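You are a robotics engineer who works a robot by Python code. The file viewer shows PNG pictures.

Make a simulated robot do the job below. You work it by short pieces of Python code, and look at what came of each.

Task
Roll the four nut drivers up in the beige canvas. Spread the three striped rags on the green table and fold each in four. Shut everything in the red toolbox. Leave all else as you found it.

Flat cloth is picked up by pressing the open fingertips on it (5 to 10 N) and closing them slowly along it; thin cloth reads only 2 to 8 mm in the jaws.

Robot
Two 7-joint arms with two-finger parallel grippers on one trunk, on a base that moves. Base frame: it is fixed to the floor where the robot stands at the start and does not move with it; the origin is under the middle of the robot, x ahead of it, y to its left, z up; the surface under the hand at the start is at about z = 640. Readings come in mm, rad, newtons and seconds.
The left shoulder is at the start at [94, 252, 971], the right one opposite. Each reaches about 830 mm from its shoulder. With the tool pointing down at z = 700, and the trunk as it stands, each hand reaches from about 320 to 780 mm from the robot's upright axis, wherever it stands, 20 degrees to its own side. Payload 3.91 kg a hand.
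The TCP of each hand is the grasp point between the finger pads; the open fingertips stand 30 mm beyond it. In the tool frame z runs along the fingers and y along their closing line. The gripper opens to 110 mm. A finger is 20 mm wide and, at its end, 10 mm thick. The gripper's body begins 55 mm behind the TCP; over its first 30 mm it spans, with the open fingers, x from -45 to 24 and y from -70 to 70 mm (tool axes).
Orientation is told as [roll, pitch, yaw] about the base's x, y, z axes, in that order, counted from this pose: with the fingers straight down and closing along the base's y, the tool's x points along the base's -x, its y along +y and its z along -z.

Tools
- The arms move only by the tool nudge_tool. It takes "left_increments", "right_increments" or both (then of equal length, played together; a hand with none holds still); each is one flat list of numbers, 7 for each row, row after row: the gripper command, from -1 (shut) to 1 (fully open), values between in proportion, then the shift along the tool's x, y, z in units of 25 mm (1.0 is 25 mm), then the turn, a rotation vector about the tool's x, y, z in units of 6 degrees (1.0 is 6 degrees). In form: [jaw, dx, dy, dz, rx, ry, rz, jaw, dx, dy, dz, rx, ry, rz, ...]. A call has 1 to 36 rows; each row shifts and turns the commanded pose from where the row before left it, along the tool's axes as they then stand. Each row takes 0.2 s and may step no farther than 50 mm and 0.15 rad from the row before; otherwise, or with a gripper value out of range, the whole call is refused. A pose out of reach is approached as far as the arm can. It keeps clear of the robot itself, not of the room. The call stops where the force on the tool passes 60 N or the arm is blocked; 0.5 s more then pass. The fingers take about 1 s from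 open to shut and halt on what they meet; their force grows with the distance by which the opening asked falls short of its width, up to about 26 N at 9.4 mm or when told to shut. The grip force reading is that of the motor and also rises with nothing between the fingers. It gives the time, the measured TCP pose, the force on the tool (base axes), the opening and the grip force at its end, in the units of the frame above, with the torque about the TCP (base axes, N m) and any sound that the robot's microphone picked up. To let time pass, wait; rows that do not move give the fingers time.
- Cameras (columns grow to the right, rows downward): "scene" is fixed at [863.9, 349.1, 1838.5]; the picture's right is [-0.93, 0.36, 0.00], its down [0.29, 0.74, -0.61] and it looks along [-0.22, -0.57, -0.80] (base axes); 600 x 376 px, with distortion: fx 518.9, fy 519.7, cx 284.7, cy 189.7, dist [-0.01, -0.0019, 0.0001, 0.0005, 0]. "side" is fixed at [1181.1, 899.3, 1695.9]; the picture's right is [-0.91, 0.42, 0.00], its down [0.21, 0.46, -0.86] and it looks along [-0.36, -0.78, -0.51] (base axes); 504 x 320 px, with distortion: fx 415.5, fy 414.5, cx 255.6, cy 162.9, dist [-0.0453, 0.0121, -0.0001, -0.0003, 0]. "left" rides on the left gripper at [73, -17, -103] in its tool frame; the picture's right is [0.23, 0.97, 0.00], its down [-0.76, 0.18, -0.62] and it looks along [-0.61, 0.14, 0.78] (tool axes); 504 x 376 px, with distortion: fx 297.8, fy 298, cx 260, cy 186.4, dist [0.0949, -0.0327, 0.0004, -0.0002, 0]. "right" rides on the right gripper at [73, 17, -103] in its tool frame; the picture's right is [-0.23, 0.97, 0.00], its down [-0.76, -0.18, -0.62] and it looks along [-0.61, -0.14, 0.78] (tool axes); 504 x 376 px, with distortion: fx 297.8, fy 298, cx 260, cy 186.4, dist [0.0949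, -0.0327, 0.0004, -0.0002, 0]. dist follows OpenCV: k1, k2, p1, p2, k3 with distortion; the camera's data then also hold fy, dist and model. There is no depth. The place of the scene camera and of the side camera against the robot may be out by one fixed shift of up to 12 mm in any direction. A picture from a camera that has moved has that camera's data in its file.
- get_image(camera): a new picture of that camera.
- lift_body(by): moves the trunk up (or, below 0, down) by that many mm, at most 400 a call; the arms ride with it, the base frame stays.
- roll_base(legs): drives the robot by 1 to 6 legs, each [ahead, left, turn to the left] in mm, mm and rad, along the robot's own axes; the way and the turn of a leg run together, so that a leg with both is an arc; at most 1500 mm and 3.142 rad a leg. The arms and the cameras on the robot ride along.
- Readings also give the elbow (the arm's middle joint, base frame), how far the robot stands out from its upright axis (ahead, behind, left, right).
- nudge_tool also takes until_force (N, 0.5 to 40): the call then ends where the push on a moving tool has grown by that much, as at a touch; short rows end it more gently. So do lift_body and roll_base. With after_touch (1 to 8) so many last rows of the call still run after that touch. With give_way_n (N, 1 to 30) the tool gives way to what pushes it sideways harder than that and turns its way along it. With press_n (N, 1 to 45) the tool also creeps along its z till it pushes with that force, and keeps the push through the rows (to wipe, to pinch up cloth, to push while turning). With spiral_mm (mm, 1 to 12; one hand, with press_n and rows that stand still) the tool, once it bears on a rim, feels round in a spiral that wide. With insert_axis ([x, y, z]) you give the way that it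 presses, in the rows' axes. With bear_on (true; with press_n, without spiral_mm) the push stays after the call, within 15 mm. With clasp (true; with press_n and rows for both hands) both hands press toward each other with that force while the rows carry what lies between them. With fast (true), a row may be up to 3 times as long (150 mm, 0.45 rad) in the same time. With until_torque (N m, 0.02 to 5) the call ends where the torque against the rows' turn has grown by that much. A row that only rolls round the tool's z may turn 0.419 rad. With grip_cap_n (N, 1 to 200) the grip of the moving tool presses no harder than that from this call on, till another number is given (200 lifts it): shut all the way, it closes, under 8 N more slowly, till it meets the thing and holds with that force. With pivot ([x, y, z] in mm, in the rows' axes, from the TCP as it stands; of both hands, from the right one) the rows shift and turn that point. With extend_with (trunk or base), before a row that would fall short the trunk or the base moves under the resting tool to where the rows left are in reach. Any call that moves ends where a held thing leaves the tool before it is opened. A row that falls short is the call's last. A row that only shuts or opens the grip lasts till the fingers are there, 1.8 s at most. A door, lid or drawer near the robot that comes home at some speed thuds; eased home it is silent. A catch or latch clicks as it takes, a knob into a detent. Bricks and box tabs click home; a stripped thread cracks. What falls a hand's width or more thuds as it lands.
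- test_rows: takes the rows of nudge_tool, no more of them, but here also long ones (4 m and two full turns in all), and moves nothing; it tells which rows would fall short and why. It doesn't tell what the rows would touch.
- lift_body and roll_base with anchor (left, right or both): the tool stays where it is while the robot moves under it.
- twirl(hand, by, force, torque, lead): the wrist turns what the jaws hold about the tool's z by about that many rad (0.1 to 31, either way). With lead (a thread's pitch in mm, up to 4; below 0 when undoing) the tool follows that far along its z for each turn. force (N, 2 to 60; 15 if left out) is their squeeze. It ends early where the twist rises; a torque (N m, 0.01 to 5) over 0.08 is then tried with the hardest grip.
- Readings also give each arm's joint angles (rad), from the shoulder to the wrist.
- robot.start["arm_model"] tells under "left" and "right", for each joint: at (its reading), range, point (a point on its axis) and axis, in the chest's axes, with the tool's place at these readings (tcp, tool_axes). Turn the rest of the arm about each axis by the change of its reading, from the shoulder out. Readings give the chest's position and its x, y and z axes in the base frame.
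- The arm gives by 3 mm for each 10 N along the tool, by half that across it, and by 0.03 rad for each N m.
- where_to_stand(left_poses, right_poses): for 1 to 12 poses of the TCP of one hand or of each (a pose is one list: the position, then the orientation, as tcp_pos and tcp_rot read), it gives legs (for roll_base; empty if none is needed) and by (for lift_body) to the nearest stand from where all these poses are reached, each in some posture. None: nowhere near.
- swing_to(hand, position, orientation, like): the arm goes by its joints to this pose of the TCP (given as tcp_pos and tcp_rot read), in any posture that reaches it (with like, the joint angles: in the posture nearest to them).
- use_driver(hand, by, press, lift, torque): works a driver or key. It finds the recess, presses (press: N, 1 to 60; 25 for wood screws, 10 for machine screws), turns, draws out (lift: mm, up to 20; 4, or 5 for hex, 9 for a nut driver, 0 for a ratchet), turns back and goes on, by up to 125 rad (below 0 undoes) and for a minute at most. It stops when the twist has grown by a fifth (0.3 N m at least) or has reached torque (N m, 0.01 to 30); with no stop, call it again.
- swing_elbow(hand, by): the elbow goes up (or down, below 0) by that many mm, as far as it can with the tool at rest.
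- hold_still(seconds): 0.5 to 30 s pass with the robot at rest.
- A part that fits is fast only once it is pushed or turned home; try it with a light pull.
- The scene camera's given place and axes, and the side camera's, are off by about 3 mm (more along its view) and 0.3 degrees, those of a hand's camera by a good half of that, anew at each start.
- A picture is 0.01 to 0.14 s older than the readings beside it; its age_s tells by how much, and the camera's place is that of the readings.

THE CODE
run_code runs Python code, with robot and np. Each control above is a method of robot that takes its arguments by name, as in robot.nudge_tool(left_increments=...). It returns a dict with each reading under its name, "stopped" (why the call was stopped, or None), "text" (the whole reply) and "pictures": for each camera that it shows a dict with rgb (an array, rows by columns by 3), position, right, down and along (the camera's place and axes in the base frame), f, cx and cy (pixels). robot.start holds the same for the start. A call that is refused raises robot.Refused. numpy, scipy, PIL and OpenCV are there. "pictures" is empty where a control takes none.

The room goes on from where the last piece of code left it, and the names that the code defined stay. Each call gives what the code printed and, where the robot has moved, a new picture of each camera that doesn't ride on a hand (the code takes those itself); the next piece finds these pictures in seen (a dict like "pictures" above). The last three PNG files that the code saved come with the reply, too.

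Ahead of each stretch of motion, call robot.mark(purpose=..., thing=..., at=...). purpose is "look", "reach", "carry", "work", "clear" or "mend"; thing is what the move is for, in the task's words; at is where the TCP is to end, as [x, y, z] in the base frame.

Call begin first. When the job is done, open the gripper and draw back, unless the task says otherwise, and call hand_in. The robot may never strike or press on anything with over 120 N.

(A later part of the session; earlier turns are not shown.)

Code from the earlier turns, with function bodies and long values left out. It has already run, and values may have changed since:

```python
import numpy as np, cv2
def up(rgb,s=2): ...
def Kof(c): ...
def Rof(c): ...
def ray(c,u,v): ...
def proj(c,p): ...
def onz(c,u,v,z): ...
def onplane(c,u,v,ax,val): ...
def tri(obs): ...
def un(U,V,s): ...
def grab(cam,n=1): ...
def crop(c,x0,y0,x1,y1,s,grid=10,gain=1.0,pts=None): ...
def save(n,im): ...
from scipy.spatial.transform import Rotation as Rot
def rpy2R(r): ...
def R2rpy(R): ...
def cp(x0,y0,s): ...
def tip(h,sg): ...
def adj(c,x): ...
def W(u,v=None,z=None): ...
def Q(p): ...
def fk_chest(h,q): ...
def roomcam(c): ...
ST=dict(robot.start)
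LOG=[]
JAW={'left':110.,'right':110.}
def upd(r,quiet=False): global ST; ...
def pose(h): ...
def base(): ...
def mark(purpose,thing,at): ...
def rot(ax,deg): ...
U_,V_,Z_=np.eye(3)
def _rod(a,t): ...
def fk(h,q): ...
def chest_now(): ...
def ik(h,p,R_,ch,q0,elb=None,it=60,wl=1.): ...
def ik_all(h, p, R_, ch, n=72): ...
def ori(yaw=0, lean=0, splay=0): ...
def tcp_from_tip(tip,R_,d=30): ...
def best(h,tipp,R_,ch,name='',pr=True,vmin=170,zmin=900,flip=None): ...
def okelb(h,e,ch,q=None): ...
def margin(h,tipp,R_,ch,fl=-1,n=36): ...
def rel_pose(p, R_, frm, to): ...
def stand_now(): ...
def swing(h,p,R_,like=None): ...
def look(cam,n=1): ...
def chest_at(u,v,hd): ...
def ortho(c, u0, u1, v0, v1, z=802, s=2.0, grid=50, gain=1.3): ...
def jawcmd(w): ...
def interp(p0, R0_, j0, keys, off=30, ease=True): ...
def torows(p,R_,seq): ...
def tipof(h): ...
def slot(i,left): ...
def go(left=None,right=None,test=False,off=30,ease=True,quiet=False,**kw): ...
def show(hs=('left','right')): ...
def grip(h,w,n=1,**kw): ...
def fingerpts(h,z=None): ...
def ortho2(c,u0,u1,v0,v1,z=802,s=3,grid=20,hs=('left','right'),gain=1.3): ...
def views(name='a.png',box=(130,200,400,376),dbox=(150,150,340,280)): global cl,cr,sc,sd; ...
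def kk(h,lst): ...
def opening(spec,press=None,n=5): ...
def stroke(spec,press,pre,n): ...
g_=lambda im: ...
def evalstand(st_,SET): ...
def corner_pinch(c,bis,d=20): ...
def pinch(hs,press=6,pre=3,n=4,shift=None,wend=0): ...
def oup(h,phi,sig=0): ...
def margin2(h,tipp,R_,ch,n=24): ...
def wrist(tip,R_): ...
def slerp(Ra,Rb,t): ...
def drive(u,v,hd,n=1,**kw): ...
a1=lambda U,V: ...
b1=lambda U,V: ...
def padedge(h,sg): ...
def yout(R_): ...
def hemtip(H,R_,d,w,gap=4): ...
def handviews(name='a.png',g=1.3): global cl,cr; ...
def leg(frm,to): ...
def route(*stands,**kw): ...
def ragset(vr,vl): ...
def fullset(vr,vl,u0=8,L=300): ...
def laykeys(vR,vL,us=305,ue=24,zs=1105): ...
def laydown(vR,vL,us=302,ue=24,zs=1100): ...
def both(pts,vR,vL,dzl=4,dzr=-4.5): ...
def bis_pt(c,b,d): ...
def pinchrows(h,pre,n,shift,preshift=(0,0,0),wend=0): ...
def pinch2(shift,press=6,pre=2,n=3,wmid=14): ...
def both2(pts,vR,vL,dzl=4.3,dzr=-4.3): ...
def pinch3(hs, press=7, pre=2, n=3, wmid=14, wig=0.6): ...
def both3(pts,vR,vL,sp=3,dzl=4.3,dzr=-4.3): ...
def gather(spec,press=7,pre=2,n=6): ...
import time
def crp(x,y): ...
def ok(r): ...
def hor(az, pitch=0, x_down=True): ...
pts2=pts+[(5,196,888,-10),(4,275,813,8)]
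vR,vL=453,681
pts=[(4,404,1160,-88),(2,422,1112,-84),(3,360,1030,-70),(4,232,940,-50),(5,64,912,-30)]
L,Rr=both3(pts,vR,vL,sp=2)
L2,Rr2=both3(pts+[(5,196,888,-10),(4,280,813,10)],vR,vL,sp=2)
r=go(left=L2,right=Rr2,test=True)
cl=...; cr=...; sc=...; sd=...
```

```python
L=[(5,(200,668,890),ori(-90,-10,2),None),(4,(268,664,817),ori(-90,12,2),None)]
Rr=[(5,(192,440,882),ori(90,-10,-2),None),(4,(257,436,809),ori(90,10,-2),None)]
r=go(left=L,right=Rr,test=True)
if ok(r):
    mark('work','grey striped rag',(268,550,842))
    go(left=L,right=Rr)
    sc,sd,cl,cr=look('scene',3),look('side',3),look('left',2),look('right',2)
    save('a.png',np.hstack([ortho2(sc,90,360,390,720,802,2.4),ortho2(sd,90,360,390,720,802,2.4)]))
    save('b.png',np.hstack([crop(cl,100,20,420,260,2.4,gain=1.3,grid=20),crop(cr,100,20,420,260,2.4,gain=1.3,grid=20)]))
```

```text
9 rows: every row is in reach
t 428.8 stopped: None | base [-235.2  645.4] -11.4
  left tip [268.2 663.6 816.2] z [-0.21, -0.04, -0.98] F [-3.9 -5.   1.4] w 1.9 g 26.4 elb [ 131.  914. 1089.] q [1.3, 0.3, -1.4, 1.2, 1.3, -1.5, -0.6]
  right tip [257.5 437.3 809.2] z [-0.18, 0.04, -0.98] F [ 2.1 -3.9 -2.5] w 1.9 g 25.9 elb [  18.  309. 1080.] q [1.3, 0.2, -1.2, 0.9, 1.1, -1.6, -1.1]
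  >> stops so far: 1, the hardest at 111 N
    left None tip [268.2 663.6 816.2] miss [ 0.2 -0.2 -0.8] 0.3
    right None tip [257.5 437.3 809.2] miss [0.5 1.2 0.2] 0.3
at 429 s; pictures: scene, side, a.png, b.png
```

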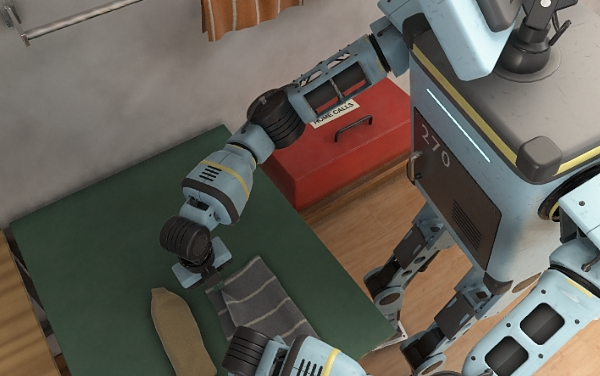

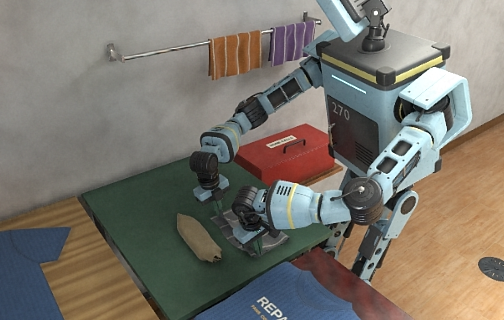

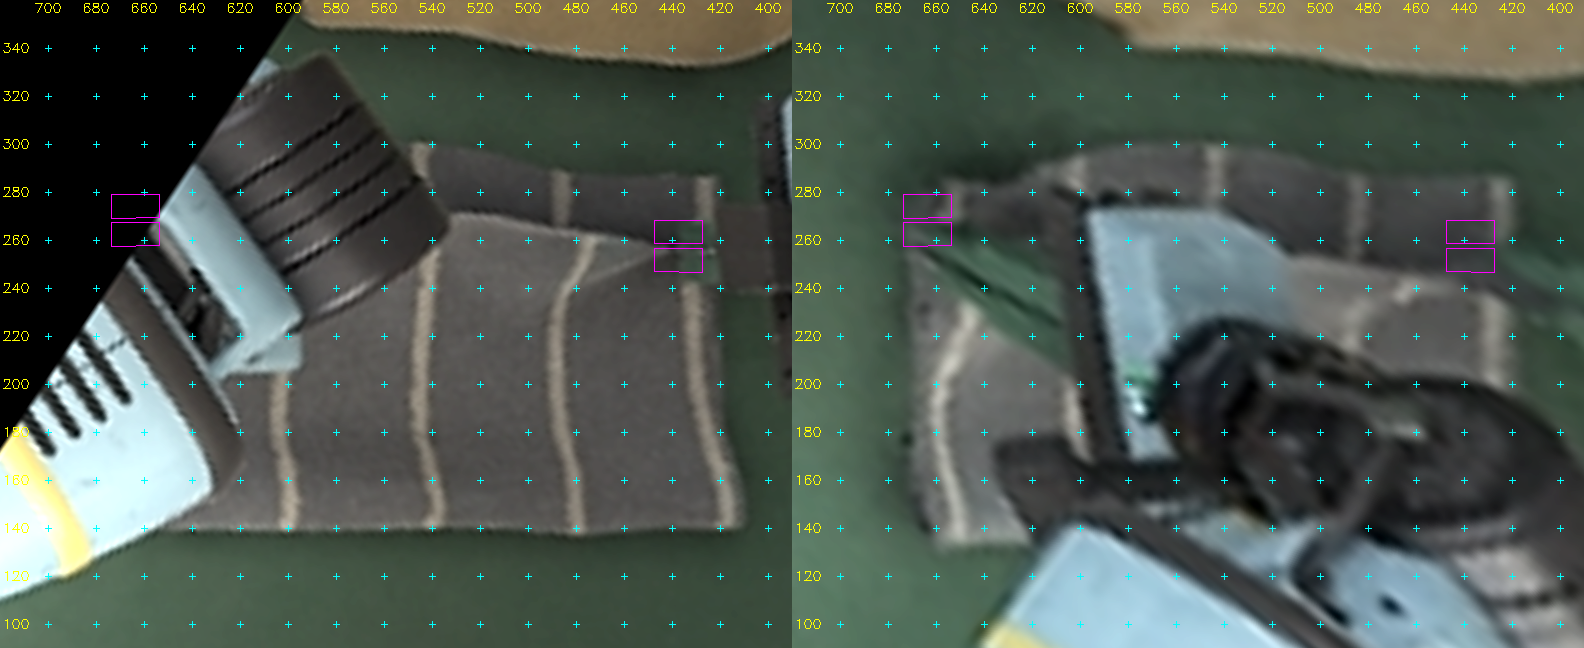

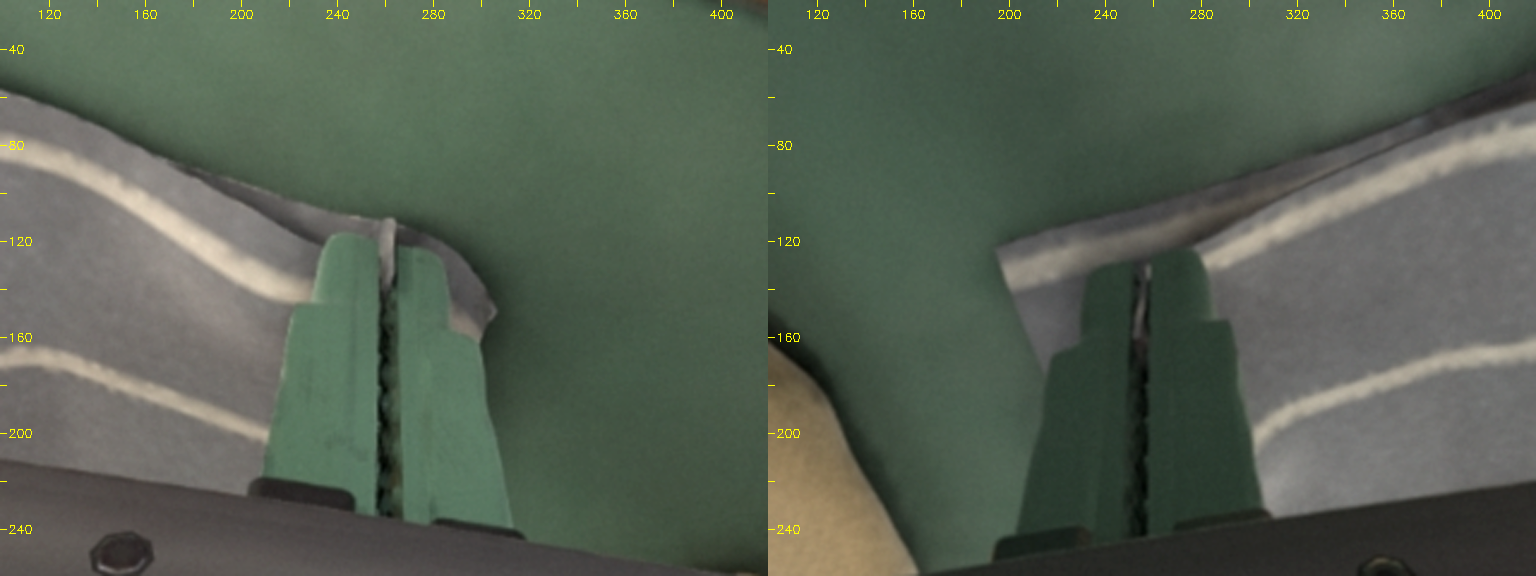

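```python
L=[(2,(269,666,816),ori(-90,24,2),0),(3,(285,666,817),ori(-90,25,2),30),(3,(292,660,862),ori(-90,12,2),44)]
Rr=[(2,(257,434,809),ori(90,16,-2),0),(3,(273,434,810),ori(90,16,-2),30),(3,(282,440,856),ori(90,8,-2),44)]
r=go(left=L,right=Rr,test=True)
if ok(r):
    mark('clear','grey striped rag',(290,550,890))
    go(left=L,right=Rr)
    sc,sd,cl,cr=look('scene',3),look('side',3),look('left',2),look('right',2)
    save('a.png',np.hstack([ortho2(sc,90,360,390,720,802,2.4),ortho2(sd,90,360,390,720,802,2.4)]))
    save('b.png',np.hstack([ortho2(cl,90,360,390,720,803,2.4),ortho2(cr,90,360,390,720,803,2.4)]))
```

```text
8 rows: every row is in reach
t 430.8 stopped: None | base [-235.1  645.4] -11.4
  left tip [291.9 660.1 862.3] z [-0.2, -0.04, -0.98] F [-3.9 -5.1  0.1] w 44.3 g 0.1 elb [ 143.  906. 1115.] q [1.4, 0.3, -1.3, 1.1, 1.4, -1.6, -0.6]
  right tip [281.5 439.4 855.8] z [-0.14, 0.03, -0.99] F [ 2.3 -4.1 -2.7] w 44.5 g 0.1 elb [  30.  313. 1103.] q [1.3, 0.2, -1.2, 0.9, 1.1, -1.6, -1.1]
  >> stops so far: 1, the hardest at 111 N
    left None tip [291.9 660.1 862.3] miss [-0.2  0.1  0.3] 0.2
    right None tip [281.5 439.4 855.8] miss [-0.5 -0.5 -0.2] 0.4
at 431 s; pictures: scene, side, a.png, b.png
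```

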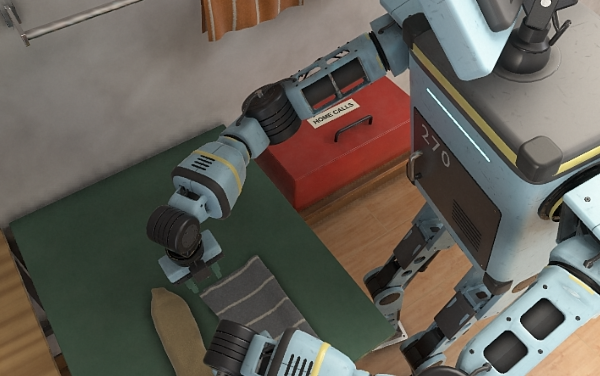

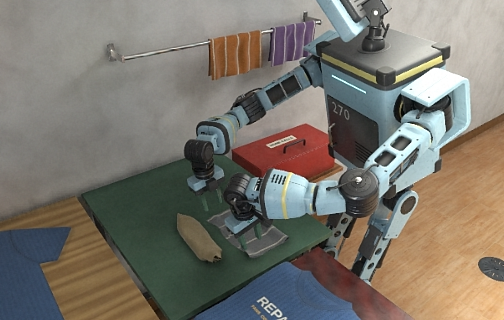

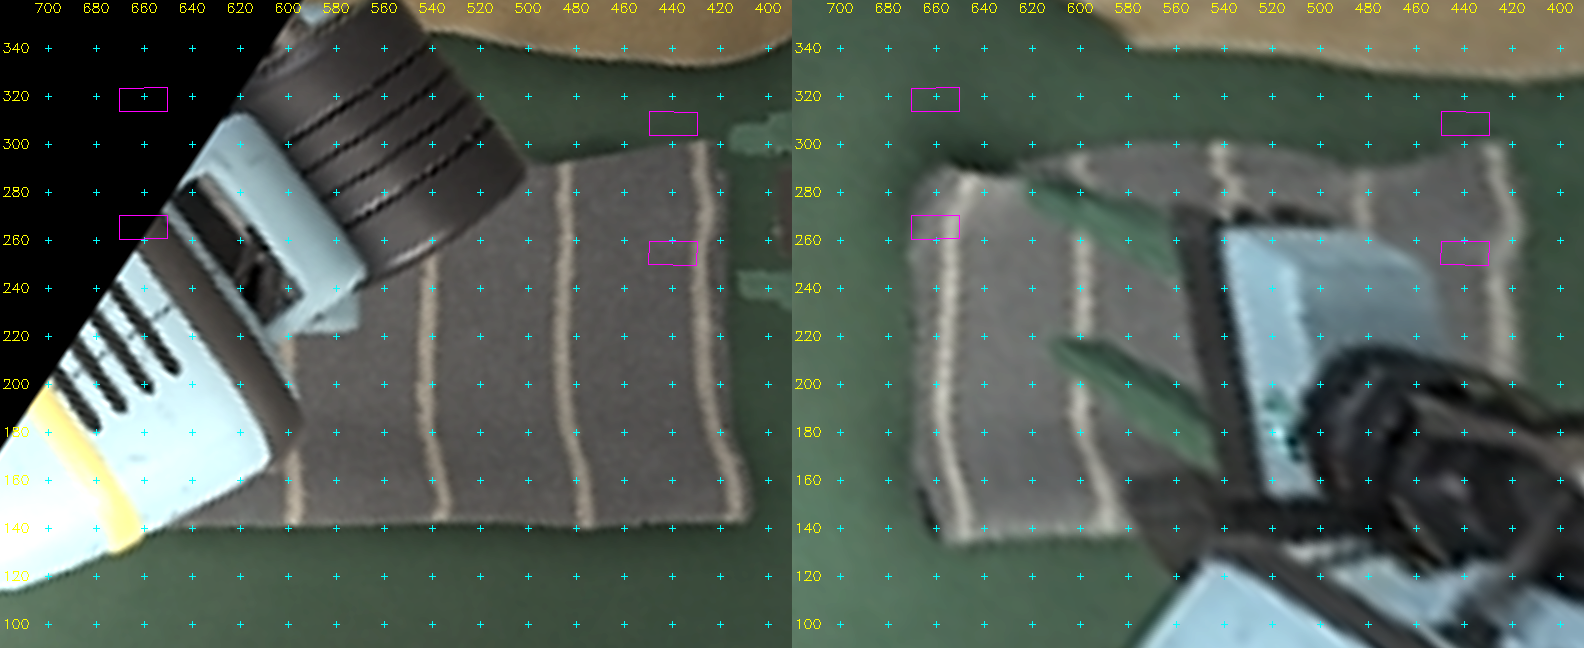

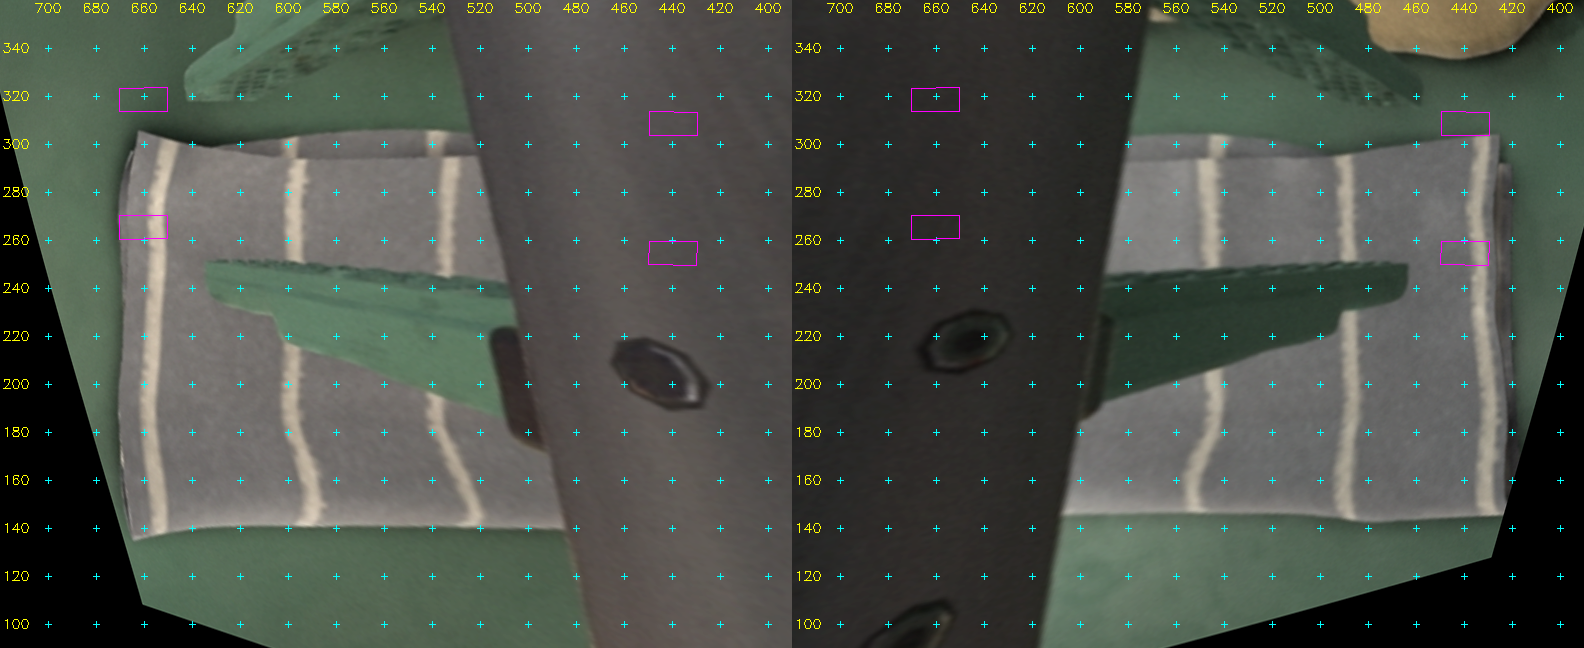

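```python
def SETf(vc):
    return [('left',(220,620,806),ori(-90,0,0)),('right',(220,470,799),ori(90,0,0)),
     ('left',(178,vc,806),ori(-180,0,0)),('right',(38,vc,799),ori(0,0,0)),
     ('left',(-34,vc+64,830),ori(-90,-54,6)),('right',(-34,vc-64,822),ori(90,-54,-6)),
     ('left',(-5,vc+64,808),ori(-90,-54,6)),('right',(-5,vc-64,800),ori(90,-54,-6)),
     ('left',(220,vc+64,820),ori(-90,20,6)),('right',(220,vc-64,812),ori(90,14,-6))]
res=[]
t0=time.time()
for vc in(545,):
  for bu in(-300,-325,-350,-375):
    for bv,hd in((600,-8),(640,-11),(560,0),(640,-20)):
        ch=chest_at(bu,bv,hd)
        m=[margin2(h,np.array(p,float),R_,ch)[1] for h,p,R_ in SETf(vc)]
        print(vc,(bu,bv,hd),np.round(m,2).tolist())
print(time.time()-t0)
print([l for l in ST['text'].split('\n') if l.startswith(('stands','robot x','trunk','chest'))])
```

```text
545 (-300, 600, -8) [0.68, 0.54, 0.53, 0.6, 0.35, 0.24, 0.43, 0.35, 0.52, 0.33]
545 (-300, 640, -11) [0.65, 0.55, 0.48, 0.62, 0.43, 0.22, 0.51, 0.33, 0.49, -1.0]
545 (-300, 560, 0) [0.58, 0.66, 0.45, 0.6, 0.29, 0.26, 0.39, 0.36, 0.29, 0.54]
545 (-300, 640, -20) [0.78, 0.23, 0.7, 0.56, 0.4, 0.27, 0.46, 0.39, 0.73, -1.0]
545 (-325, 600, -8) [0.63, 0.45, 0.49, 0.61, 0.36, 0.27, 0.45, 0.39, -1.0, -1.0]
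545 (-325, 640, -11) [0.6, 0.44, 0.44, 0.64, 0.44, 0.25, 0.53, 0.37, -1.0, -1.0]
545 (-325, 560, 0) [0.51, 0.6, 0.4, 0.62, 0.32, 0.29, 0.42, 0.39, -1.0, 0.41]
545 (-325, 640, -20) [0.78, -1.0, 0.67, 0.52, 0.4, 0.32, 0.47, 0.44, 0.69, -1.0]
545 (-350, 600, -8) [0.57, 0.3, 0.44, 0.61, 0.38, 0.31, 0.48, 0.43, -1.0, -1.0]
545 (-350, 640, -11) [0.54, -1.0, 0.38, 0.65, 0.46, 0.29, 0.55, 0.42, -1.0, -1.0]
545 (-350, 560, 0) [0.42, 0.51, 0.33, 0.64, 0.35, 0.31, 0.45, 0.42, -1.0, -1.0]
545 (-350, 640, -20) [0.78, -1.0, 0.64, 0.48, 0.4, 0.37, 0.48, 0.5, 0.57, -1.0]
545 (-375, 600, -8) [0.47, -1.0, 0.36, 0.58, 0.41, 0.36, 0.51, 0.48, -1.0, -1.0]
545 (-375, 640, -11) [0.44, -1.0, 0.29, 0.62, 0.48, 0.34, 0.58, 0.47, -1.0, -1.0]
545 (-375, 560, 0) [-1.0, 0.37, 0.21, 0.63, 0.38, 0.35, 0.49, 0.47, -1.0, -1.0]
545 (-375, 640, -20) [0.75, -1.0, 0.6, 0.43, 0.42, 0.42, 0.5, 0.56, -1.0, -1.0]
0.5216138362884521
['trunk travel left (down, up): [-490.0, 24.0]', 'robot x, y, heading: [287.8, -92.9, 0.026]', 'stands out: [640.0, 280.0, 410.0, 360.0]', 'chest position: [287.1, -93.0, 1241.9]', 'chest axes: [[0.974, 0.0287, -0.2249], [-0.0295, 0.9996, 0.0], [0.2248, 0.0066, 0.9744]]']
at 431 s; pictures: none, as the robot has not moved
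```

```python
def mapk(keys,st):
    out=[]
    for n,p,R_,j in keys:
        p2,R2=rel_pose(np.array(p,float),R_,stand_now(),st); out.append((n,p2,R2,j))
    return out
def longtest(left=None,right=None,st=None):
    a={}
    for h,k in(('left',left),('right',right)):
        if k is None: continue
        if st is not None: k=mapk(k,st)
        p,R_=pose(h); rows=[]
        for n,t,R1,j in k:
            p1=np.array(t,float)-30*R1[:,2]
            rows+=[jawcmd(JAW[h] if j is None else j),*(R_.T@(p1-p)/25),*(Rot.from_matrix(R_.T@R1).as_rotvec()/np.radians(6))]; p,R_=p1,R1
        a[h+'_increments']=[float(x) for x in rows]
    return robot.test_rows(**a)['text']
def seqs(vc,lean=-54,sp=6):
    L=[(1,(220,620,806),ori(-90,0,0),70),(1,(215,600,806),ori(-135,0,0),70),(1,(178,vc,806),ori(-180,0,0),70),(1,(100,vc+70,870),ori(-120,-20,5),60),(1,(-34,vc+64,832),ori(-90,lean,sp),50),(1,(-5,vc+64,808),ori(-90,lean,sp),50),(1,(60,vc+64,900),ori(-90,-30,sp),0),(1,(220,vc+64,820),ori(-90,20,sp),0)]
    R=[(1,(220,470,799),ori(90,0,0),70),(1,(115,495,799),ori(45,0,0),70),(1,(38,vc,799),ori(0,0,0),70),(1,(10,vc-60,862),ori(60,-25,-5),60),(1,(-34,vc-64,824),ori(90,lean,-sp),50),(1,(-5,vc-64,800),ori(90,lean,-sp),50),(1,(60,vc-64,892),ori(90,-30,-sp),0),(1,(220,vc-64,812),ori(90,14,-sp),0)]
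    return L,R
for st in[stand_now(),(-270,630,-10),(-300,610,-8),(-330,610,-8),(-360,610,-8)]:
    print(np.round(st),longtest(*seqs(550),st=st)[:420]);print()
```

```text
[-235.  645.  -11.] left hand would fall short: row 5, 6, 7 (row 5: the arm would meet the robot's body; short by 56.0 mm and 0.262 rad; another posture of the arm reaches the last pose; with extend_with the robot looks for a place from which the rows are in reach)
right hand would fall short: row 5 (row 5: the arm would meet the robot's body; short by 24.0 mm and 0.244 rad; another posture of the arm reaches the last pose; with extend_

[-270  630  -10] left hand would fall short: row 5, 6 (row 5: the arm would meet the robot's body; short by 30.0 mm and 0.14 rad; another posture of the arm reaches the last pose; with extend_with the robot looks for a place from which the rows are in reach)

[-300  610   -8] left hand would fall short: row 5 (row 5: the arm would meet the robot's body; short by 8.0 mm and 0.035 rad; another posture of the arm reaches the last pose; with extend_with the robot looks for a place from which the rows are in reach)

[-330  610   -8] left hand would fall short: row 8 (row 8: the arm is stretched; short by 4.0 mm and 0.017 rad; the last pose is in reach with the trunk moved by -100.0 mm; with extend_with the robot looks for a place from which the rows are in reach)
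right hand would fall short: row 8 (row 8: the arm is stretched; short by 12.0 mm and 0.035 rad; the last pose is in reach with the trunk moved by -100.0 mm; with extend_with the robot 

[-360  610   -8] left hand would fall short: row 8 (row 8: the arm is stretched; short by 20.0 mm and 0.087 rad; the last pose is in reach with the trunk moved by -150.0 mm; with extend_with the robot looks for a place from which the rows are in reach)
right hand would fall short: row 8 (row 8: the arm is stretched; short by 29.0 mm and 0.105 rad; the last pose is in reach with the trunk moved by -100.0 mm; with extend_with the robot
at 431 s; pictures: scene, side
```

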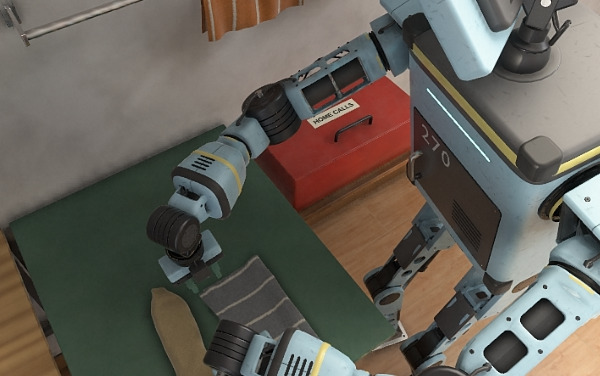

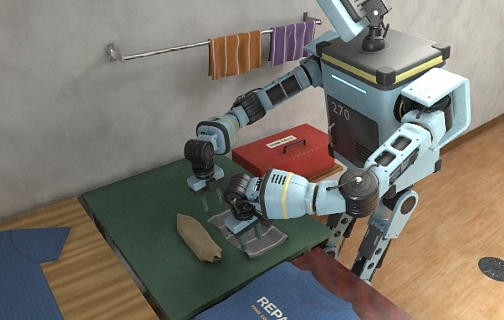

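```python
def seqs(vc,lean=-54,sp=6):
    L=[(1,(220,620,806),ori(-90,0,0),70),(1,(215,600,806),ori(-135,0,0),70),(1,(178,vc,806),ori(-180,0,0),70),(1,(100,vc+70,870),ori(-120,-20,5),60),(1,(-30,vc+64,832),ori(-90,lean,sp),50),(1,(-5,vc+64,808),ori(-90,lean,sp),50),(1,(60,vc+64,900),ori(-90,-30,sp),0),(1,(222,vc+64,820),ori(-90,18,sp),0)]
    R=[(1,(220,470,799),ori(90,0,0),70),(1,(115,495,799),ori(45,0,0),70),(1,(38,vc,799),ori(0,0,0),70),(1,(10,vc-60,862),ori(60,-25,-5),60),(1,(-30,vc-64,824),ori(90,lean,-sp),50),(1,(-5,vc-64,800),ori(90,lean,-sp),50),(1,(60,vc-64,892),ori(90,-30,-sp),0),(1,(222,vc-64,812),ori(90,14,-sp),0)]
    return L,R
def short(t): return ' / '.join(x.split('; another')[0].split('; the last')[0].split('; with ext')[0] for x in t.split('\n'))
for st,vc in[((-312,620,-7),555),((-312,620,-4),555),((-308,620,-7),545),((-316,600,-4),550),((-305,630,-7),545)]:
    print(st,vc,short(longtest(*seqs(vc),st=st)))
    ch=chest_at(*st); L,R=seqs(vc)
    for i in(4,5):
        print('   ',[(round(a[1],2),a[2].round(0).tolist()) for a in sorted(ik_all('right',tcp_from_tip(np.array(R[i][1],float),R[i][2]),R[i][2],ch,36),key=lambda a:-a[1]) if a[0][5]<0][:3])
```

```text
(-312, 620, -7) 555 every row is in reach
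    [(np.float64(0.24), [-513.0, 433.0, 970.0]), (np.float64(0.24), [-105.0, 194.0, 1053.0]), (np.float64(0.24), [-144.0, 176.0, 1030.0])]
    [(np.float64(0.35), [-141.0, 179.0, 1030.0]), (np.float64(0.35), [-181.0, 170.0, 1009.0]), (np.float64(0.35), [-223.0, 168.0, 989.0])]
(-312, 620, -4) 555 left hand would fall short: row 8 (row 8: the arm is stretched; short by 4.0 mm and 0.017 rad
    [(np.float64(0.22), [-511.0, 419.0, 975.0]), (np.float64(0.22), [-88.0, 201.0, 1051.0]), (np.float64(0.22), [-127.0, 180.0, 1030.0])]
    [(np.float64(0.33), [-123.0, 183.0, 1031.0]), (np.float64(0.33), [-164.0, 171.0, 1010.0]), (np.float64(0.33), [-206.0, 167.0, 991.0])]
(-308, 620, -7) 545 every row is in reach
    [(np.float64(0.22), [-514.0, 428.0, 972.0]), (np.float64(0.22), [-106.0, 185.0, 1056.0]), (np.float64(0.22), [-146.0, 167.0, 1034.0])]
    [(np.float64(0.33), [-142.0, 171.0, 1034.0]), (np.float64(0.33), [-183.0, 161.0, 1013.0]), (np.float64(0.33), [-225.0, 159.0, 993.0])]
(-316, 600, -4) 550 every row is in reach
    [(np.float64(0.24), [-510.0, 406.0, 973.0]), (np.float64(0.24), [-86.0, 195.0, 1046.0]), (np.float64(0.24), [-124.0, 174.0, 1024.0])]
    [(np.float64(0.35), [-121.0, 176.0, 1025.0]), (np.float64(0.35), [-161.0, 164.0, 1003.0]), (np.float64(0.35), [-203.0, 160.0, 984.0])]
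(-305, 630, -7) 545 every row is in reach
    [(np.float64(0.21), [-514.0, 434.0, 974.0]), (np.float64(0.21), [-108.0, 186.0, 1060.0]), (np.float64(0.21), [-148.0, 168.0, 1039.0])]
    [(np.float64(0.32), [-144.0, 172.0, 1038.0]), (np.float64(0.32), [-185.0, 162.0, 1018.0]), (np.float64(0.32), [-228.0, 161.0, 999.0])]
at 431 s; pictures: scene, side
```

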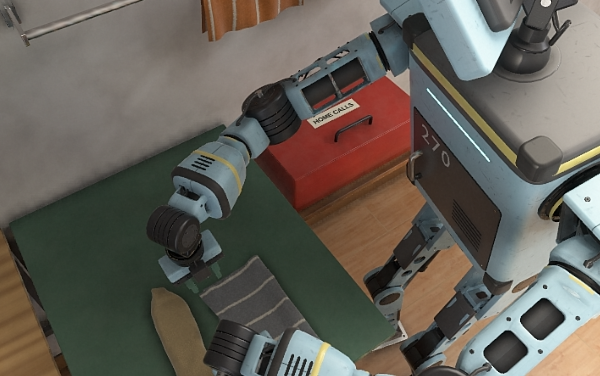

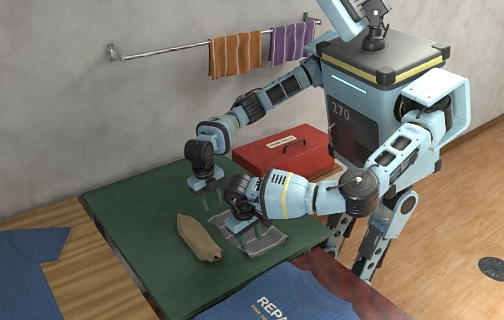

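```python
mark('reach','grey striped rag',(225,547,836))
drive(-312,620,-7)
L=[(3,(226,620,828),ori(-90,0,0),76),(2,(226,617,811),ori(-90,0,0),76)]
Rr=[(3,(226,474,820),ori(90,0,0),76),(2,(226,477,803),ori(90,0,0),76)]
go(left=L,right=Rr)
def slidekeys(c0,c1,ang,n,hs=('left','right'),lead=0.):
    # rigid slide of the hands about centre c0 -> c1 with a turn ang (deg)
    out={}
    for h in hs:
        t=tipof(h); R_=pose(h)[1]; ks=[]
        for i in range(1,n+1):
            s=i/n; s=.5*s+.5*(3*s*s-2*s**3); sp=s**(1-lead)
            Rz=rot(Z_,ang*s); c=np.array([*c0,0])+(np.array([*c1,0.])-[*c0,0])*sp
            ks.append((1,c+Rz@(t-[*c0,0]),Rz@R_,None))
        out[h]=ks
    return out
K=slidekeys((225,547),(109,555),-90,14)
r=go(**K,test=True,ease=False)
```

```text
t 432.4 stopped: None | base [-319.1  620. ] -6.7
  left tip [211.9 674.9 861.6] z [-0.2, -0.05, -0.98] F [-3.6 -5.2  0.5] w 44.3 g 0.0 elb [  45.  908. 1115.] q [1.4, 0.3, -1.3, 1.1, 1.4, -1.6, -0.6]
  right tip [219.1 454.8 854.9] z [-0.14, 0.02, -0.99] F [ 2.7 -3.7 -2.4] w 44.5 g 0.0 elb [ -24.  309. 1102.] q [1.3, 0.2, -1.2, 0.9, 1.1, -1.6, -1.1]
  >> stops so far: 1, the hardest at 111 N
t 433.9 stopped: None | base [-319.5  620. ] -6.7
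  left tip [225.3 616.4 811.5] z [0.0, 0.0, -1.0] F [-3.7 -5.4  0.6] w 76.5 g 0.0 elb [  40.  854. 1097.] q [1.4, 0.2, -1.4, 1.0, 1.2, -1.4, -0.6]
  right tip [224.9 476.4 803.4] z [-0.0, -0.0, -1.0] F [ 2.3 -3.3 -2.3] w 76.0 g 0.0 elb [ -35.  320. 1076.] q [1.3, 0.1, -1.2, 0.9, 1.0, -1.5, -0.9]
  >> stops so far: 1, the hardest at 111 N
    left None tip [225.3 616.4 811.5] miss [-0.8 -0.6  0.5] 0.2
    right None tip [224.9 476.4 803.4] miss [-1.  -0.6  0.4] 0.2
14 rows: every row is in reach
at 434 s; pictures: scene, side
```

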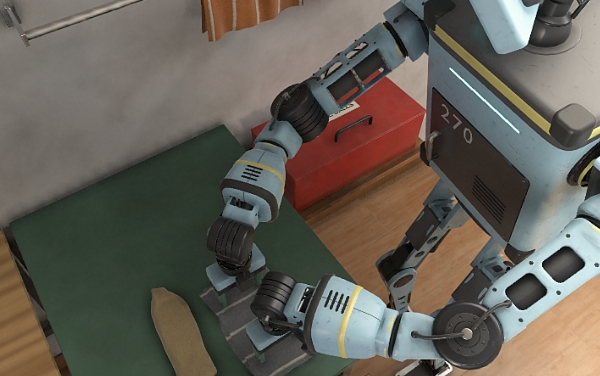

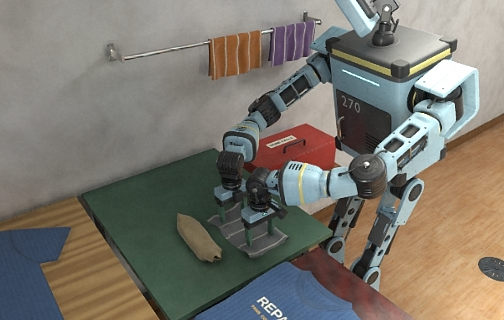

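```python
mark('work','grey striped rag',(225,547,833))
F0={h:np.array(ST[h+'_wrist_force']) for h in('left','right')}
r=grip('both',76,2,press_n=3.5)
print({h:(np.array(ST[h+'_wrist_force'])-F0[h]).round(1) for h in F0})
print(r['text'][:1500])
```

```text
t 434.6 stopped: None | base [-319.4  619.9] -6.7
  left tip [225.6 617.  809.1] z [0.0, 0.0, -1.0] F [-3.9 -5.1  0.5] w 76.5 g 0.1 elb [  38.  854. 1096.] q [1.3, 0.2, -1.4, 1.0, 1.2, -1.4, -0.6]
  right tip [225.3 477.1 798.5] z [-0.0, -0.0, -1.0] F [ 2.6 -3.7 -1.8] w 76.0 g 0.1 elb [ -35.  324. 1075.] q [1.3, 0.1, -1.2, 0.9, 1.0, -1.4, -1.0]
  >> stops so far: 1, the hardest at 111 N
{'left': array([-0.3,  0.2, -0.1]), 'right': array([ 0.4, -0.3,  0.5])}
time_s: 434.6
left_tcp_pos: [743.1, -17.8, 839.1]
left_tcp_rot: [0.002, 0.002, -1.346]
left_wrist_force: [-2.7, -5.9, 0.5]
left_mean force: [-2.54, -5.98, 0.51]
left_torque: [0.79, -0.37, 0.0]
left_grip_width: 76.5
left_grip_force: 0.1
left_joint angles: [1.349, 0.154, -1.438, 1.021, 1.155, -1.391, -0.574]
left_elbow: [507.9, 171.1, 1095.7]
right_tcp_pos: [774.2, -154.1, 828.5]
right_tcp_rot: [0.005, 0.0, 1.796]
right_wrist_force: [3.4, -3.0, -1.8]
right_mean force: [3.22, -2.87, -2.39]
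right_torque: [0.38, 0.43, -0.02]
right_grip_width: 76.0
right_grip_force: 0.1
right_joint angles: [1.26, 0.113, -1.225, 0.902, 0.99, -1.445, -0.956]
right_elbow: [554.8, -361.9, 1075.1]
left joints allow a turn about the tool's z of: [2.443, -4.014]
right joints allow a turn about the tool's z of: [4.363, -2.094]
trunk travel left (down, up): [-490.0, 24.0]
robot x, y, heading: [211.3, -136.5, 0.109]
stands out: [620.0, 280.0, 350.0, 340.0]
chest position: [217.5, -134.8, 1241.8]
chest axes: [[0.9688, 0.1027, -0.2254], [-0.1055, 0.9944, -0.0001], [0.2241, 0.0238, 0.9743]]
stops so far: 1, the hardest at 111 N
at 435 s; pictures: scene, side
```

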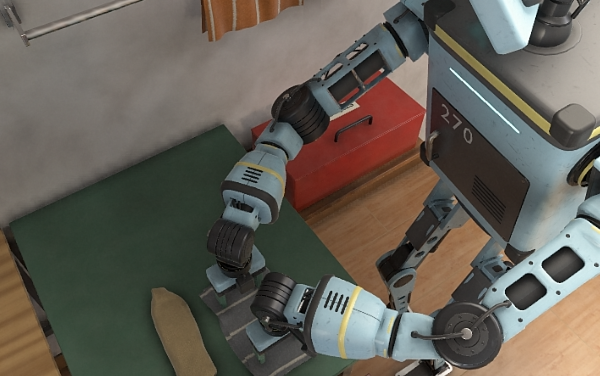

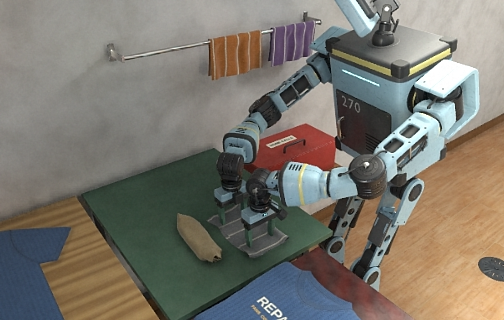

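```python
r=grip('both',76,5,press_n=3.5)
print({h:(np.array(ST[h+'_wrist_force'])-F0[h]).round(1) for h in F0}, ST['left_torque'],ST['right_torque'])
handviews('a.png')
```

```text
t 435.8 stopped: None | base [-319.5  620. ] -6.7
  left tip [224.7 616.5 806.4] z [0.01, 0.0, -1.0] F [-3.6 -4.8  3.7] w 75.5 g 0.1 elb [  38.  853. 1094.] q [1.3, 0.2, -1.4, 1.0, 1.1, -1.4, -0.6]
  right tip [225.8 477.3 797.1] z [0.0, -0.0, -1.0] F [ 1.  -4.5  5.2] w 75.8 g 0.0 elb [ -36.  323. 1074.] q [1.3, 0.1, -1.2, 0.9, 1.0, -1.4, -1.0]
  >> stops so far: 1, the hardest at 111 N
{'left': array([0. , 0.6, 3.1]), 'right': array([-1. , -1.5,  7.5])} [0.86, -0.48, 0.02] [0.36, 0.28, -0.04]
at 436 s; pictures: scene, side, a.png
```

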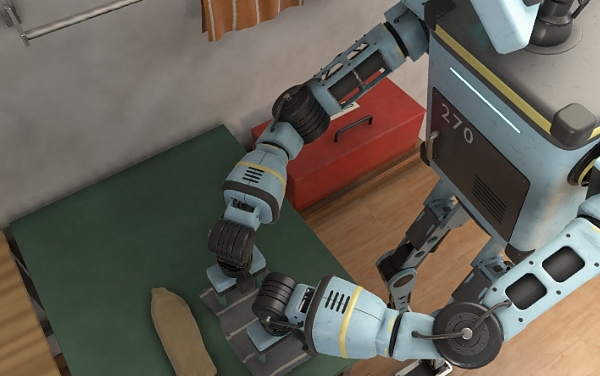

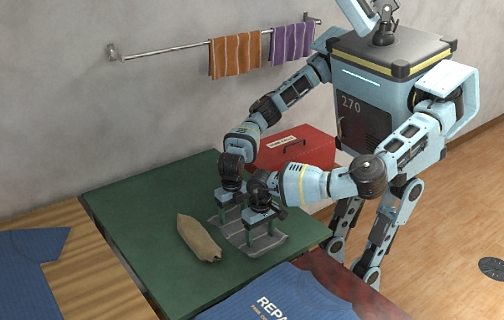

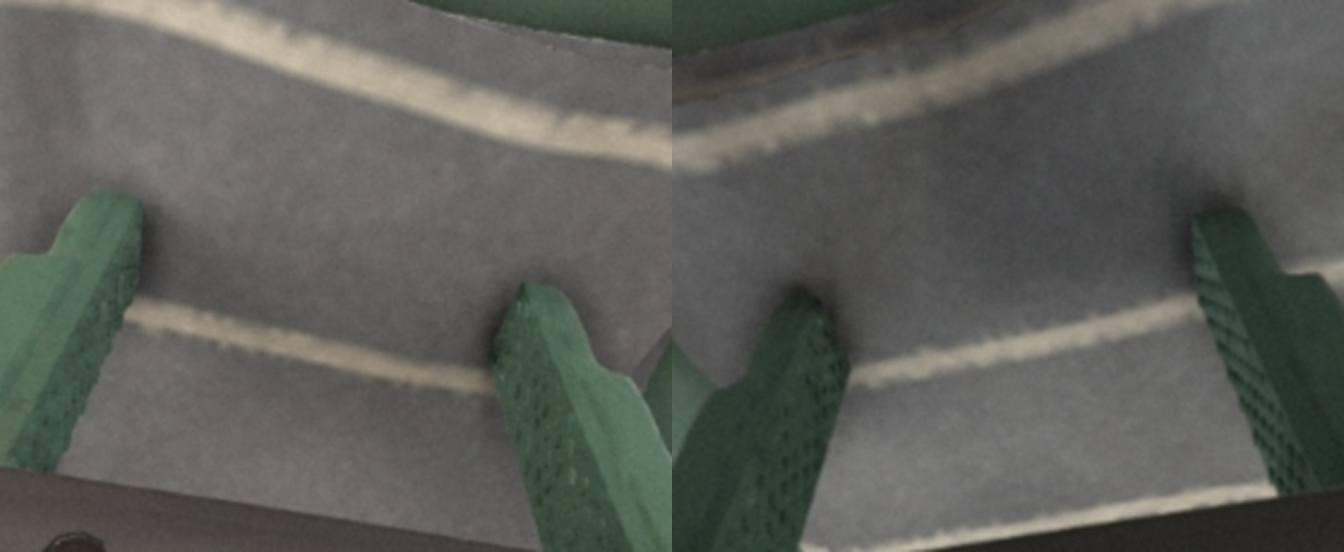

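```python
K=slidekeys((225,547),(109,555),-90,16)
mark('work','grey striped rag',(109,555,832))
r=go(left=K['left'][:8],right=K['right'][:8],ease=False,press_n=3.2)
sc,sd,cl,cr=look('scene',2),look('side',2),look('left',1),look('right',1)
save('a.png',np.hstack([ortho2(sc,-20,360,380,730,802,2.),ortho2(sd,-20,360,380,730,802,2.)]))
save('b.png',np.hstack([ortho2(cl,-20,360,380,730,803,2.),ortho2(cr,-20,360,380,730,803,2.)]))
```

```text
t 437.9 stopped: None | base [-319.5  620. ] -6.7
  left tip [216.7 600.4 806.6] z [0.0, -0.01, -1.0] F [-4.6 -4.7  1.9] w 75.5 g 0.0 elb [  40.  845. 1099.] q [1.4, 0.1, -1.5, 1.0, 1.2, -1.4, -1.3]
  right tip [118.8 500.6 797.3] z [0.01, -0.0, -1.0] F [ 2.7 -4.4  4.5] w 76.0 g 0.5 elb [ -92.  274. 1015.] q [1.0, 0.3, -1.1, 1.5, 0.8, -1.6, 0.1]
  >> stops so far: 1, the hardest at 111 N
    left None tip [216.7 600.4 806.6] miss [0.9 0.3 0.2] 0.5
    right None tip [118.8 500.6 797.3] miss [ 0.4 -0.6  0.2] 0.4
at 438 s; pictures: scene, side, a.png, b.png
```

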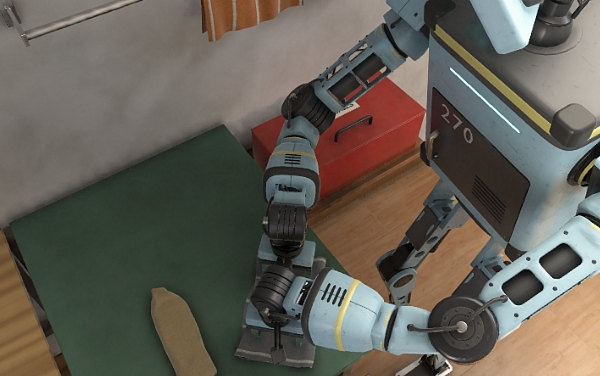

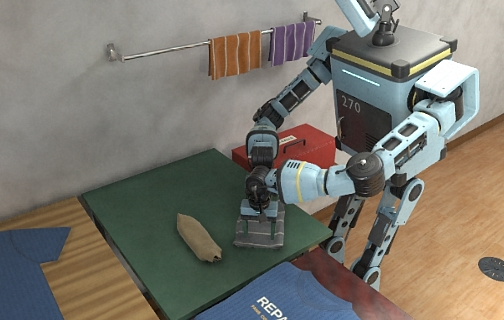

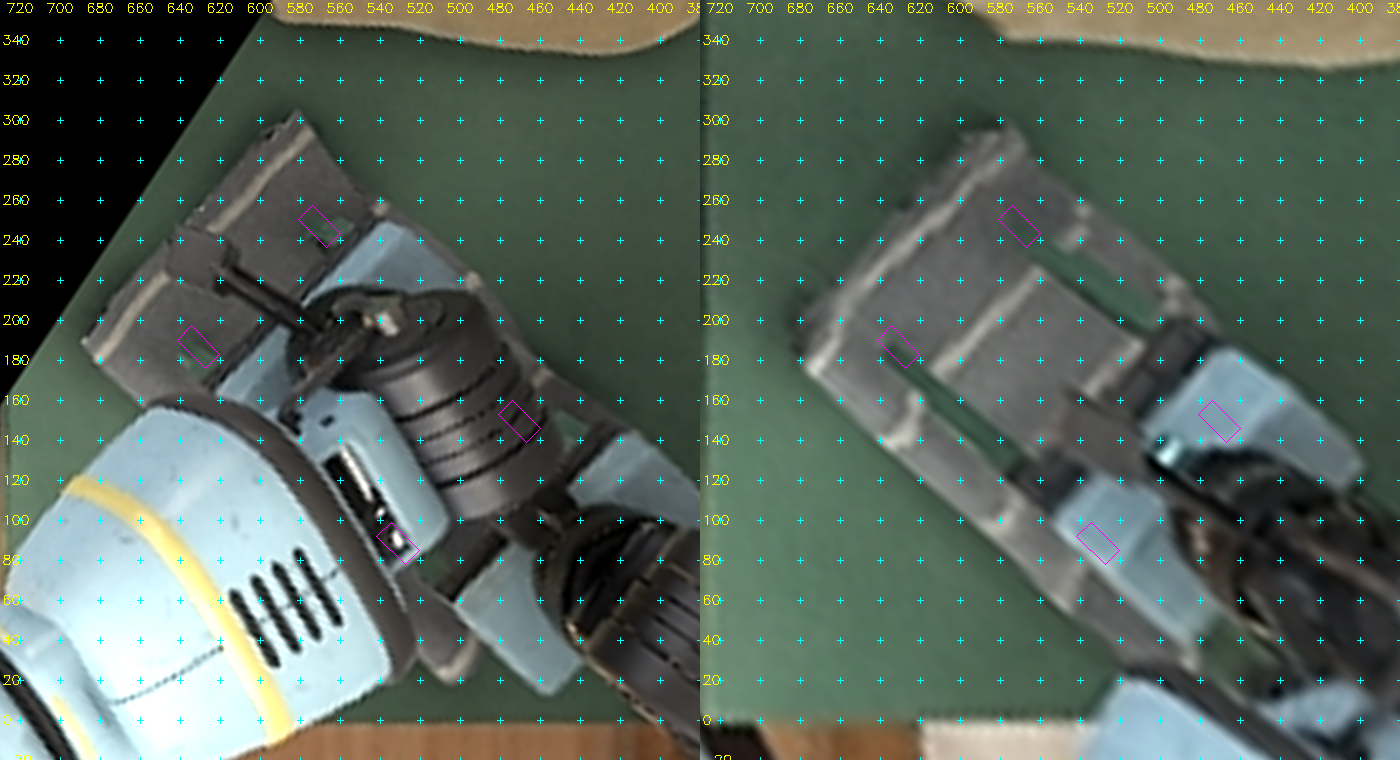

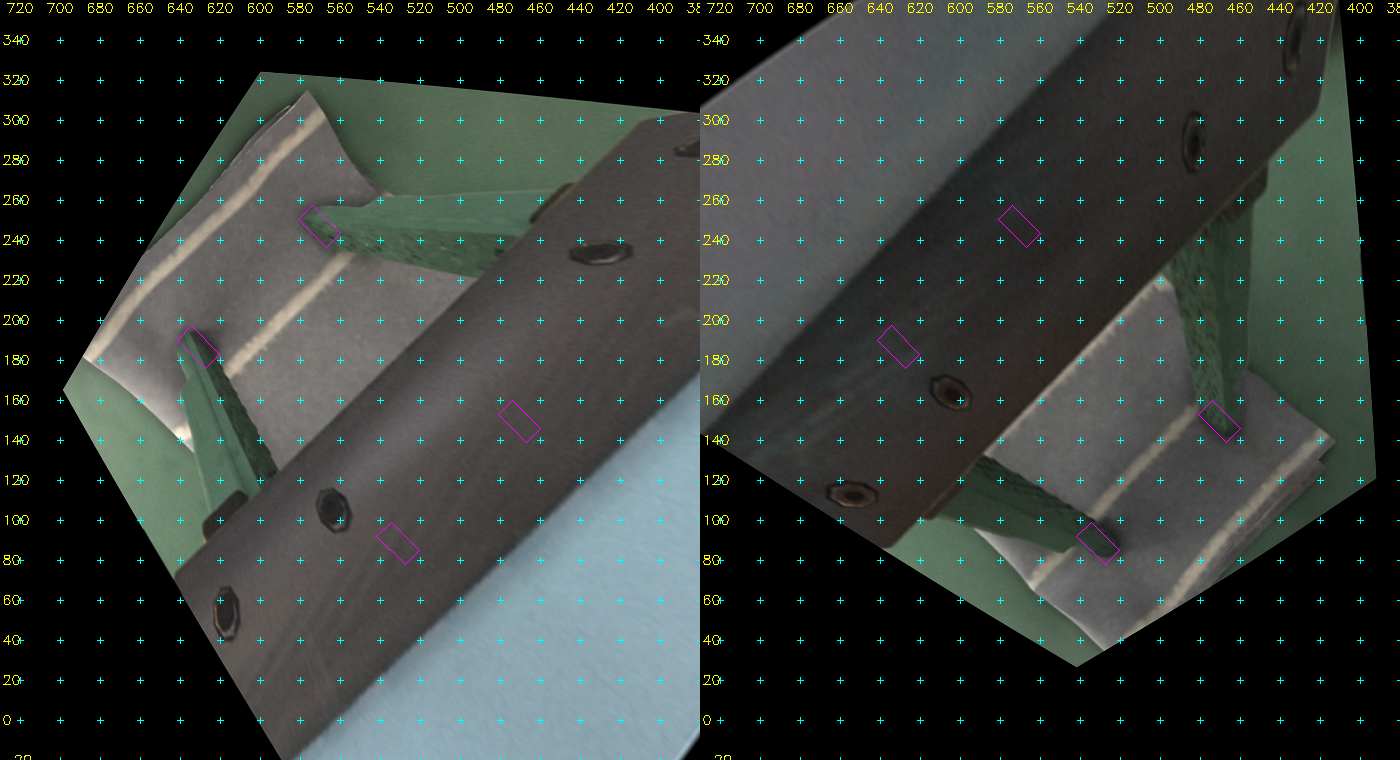

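```python
r=go(left=K['left'][8:],right=K['right'][8:],ease=False,press_n=3.2)
sc,sd,cl,cr=look('scene',2),look('side',2),look('left',1),look('right',1)
save('a.png',np.hstack([ortho2(sc,-60,280,420,700,802,2.5),ortho2(sd,-60,280,420,700,802,2.5)]))
save('b.png',np.hstack([ortho2(cl,-60,280,420,700,803,2.5),ortho2(cr,-60,280,420,700,797,2.5)]))
```

```text
t 439.9 stopped: None | base [-319.5  620. ] -6.7
  left tip [179.1 555.7 806.4] z [0.01, -0.0, -1.0] F [-4.8 -5.6  2.7] w 75.5 g 0.2 elb [  38.  822. 1100.] q [1.4, 0.1, -1.6, 1.1, 1.2, -1.4, -2.0]
  right tip [ 39.1 554.5 798.5] z [-0.01, -0.0, -1.0] F [ 0.8 -3.5  3.2] w 76.0 g 0.0 elb [-141.  312.  963.] q [0.8, 0.2, -1.0, 1.7, 0.6, -1.8, 1.0]
  >> stops so far: 1, the hardest at 111 N
    left None tip [179.1 555.7 806.4] miss [0.5 0.3 0. ] 0.4
    right None tip [ 39.1 554.5 798.5] miss [0.  0.3 1.4] 0.5
at 440 s; pictures: scene, side, a.png, b.png
```

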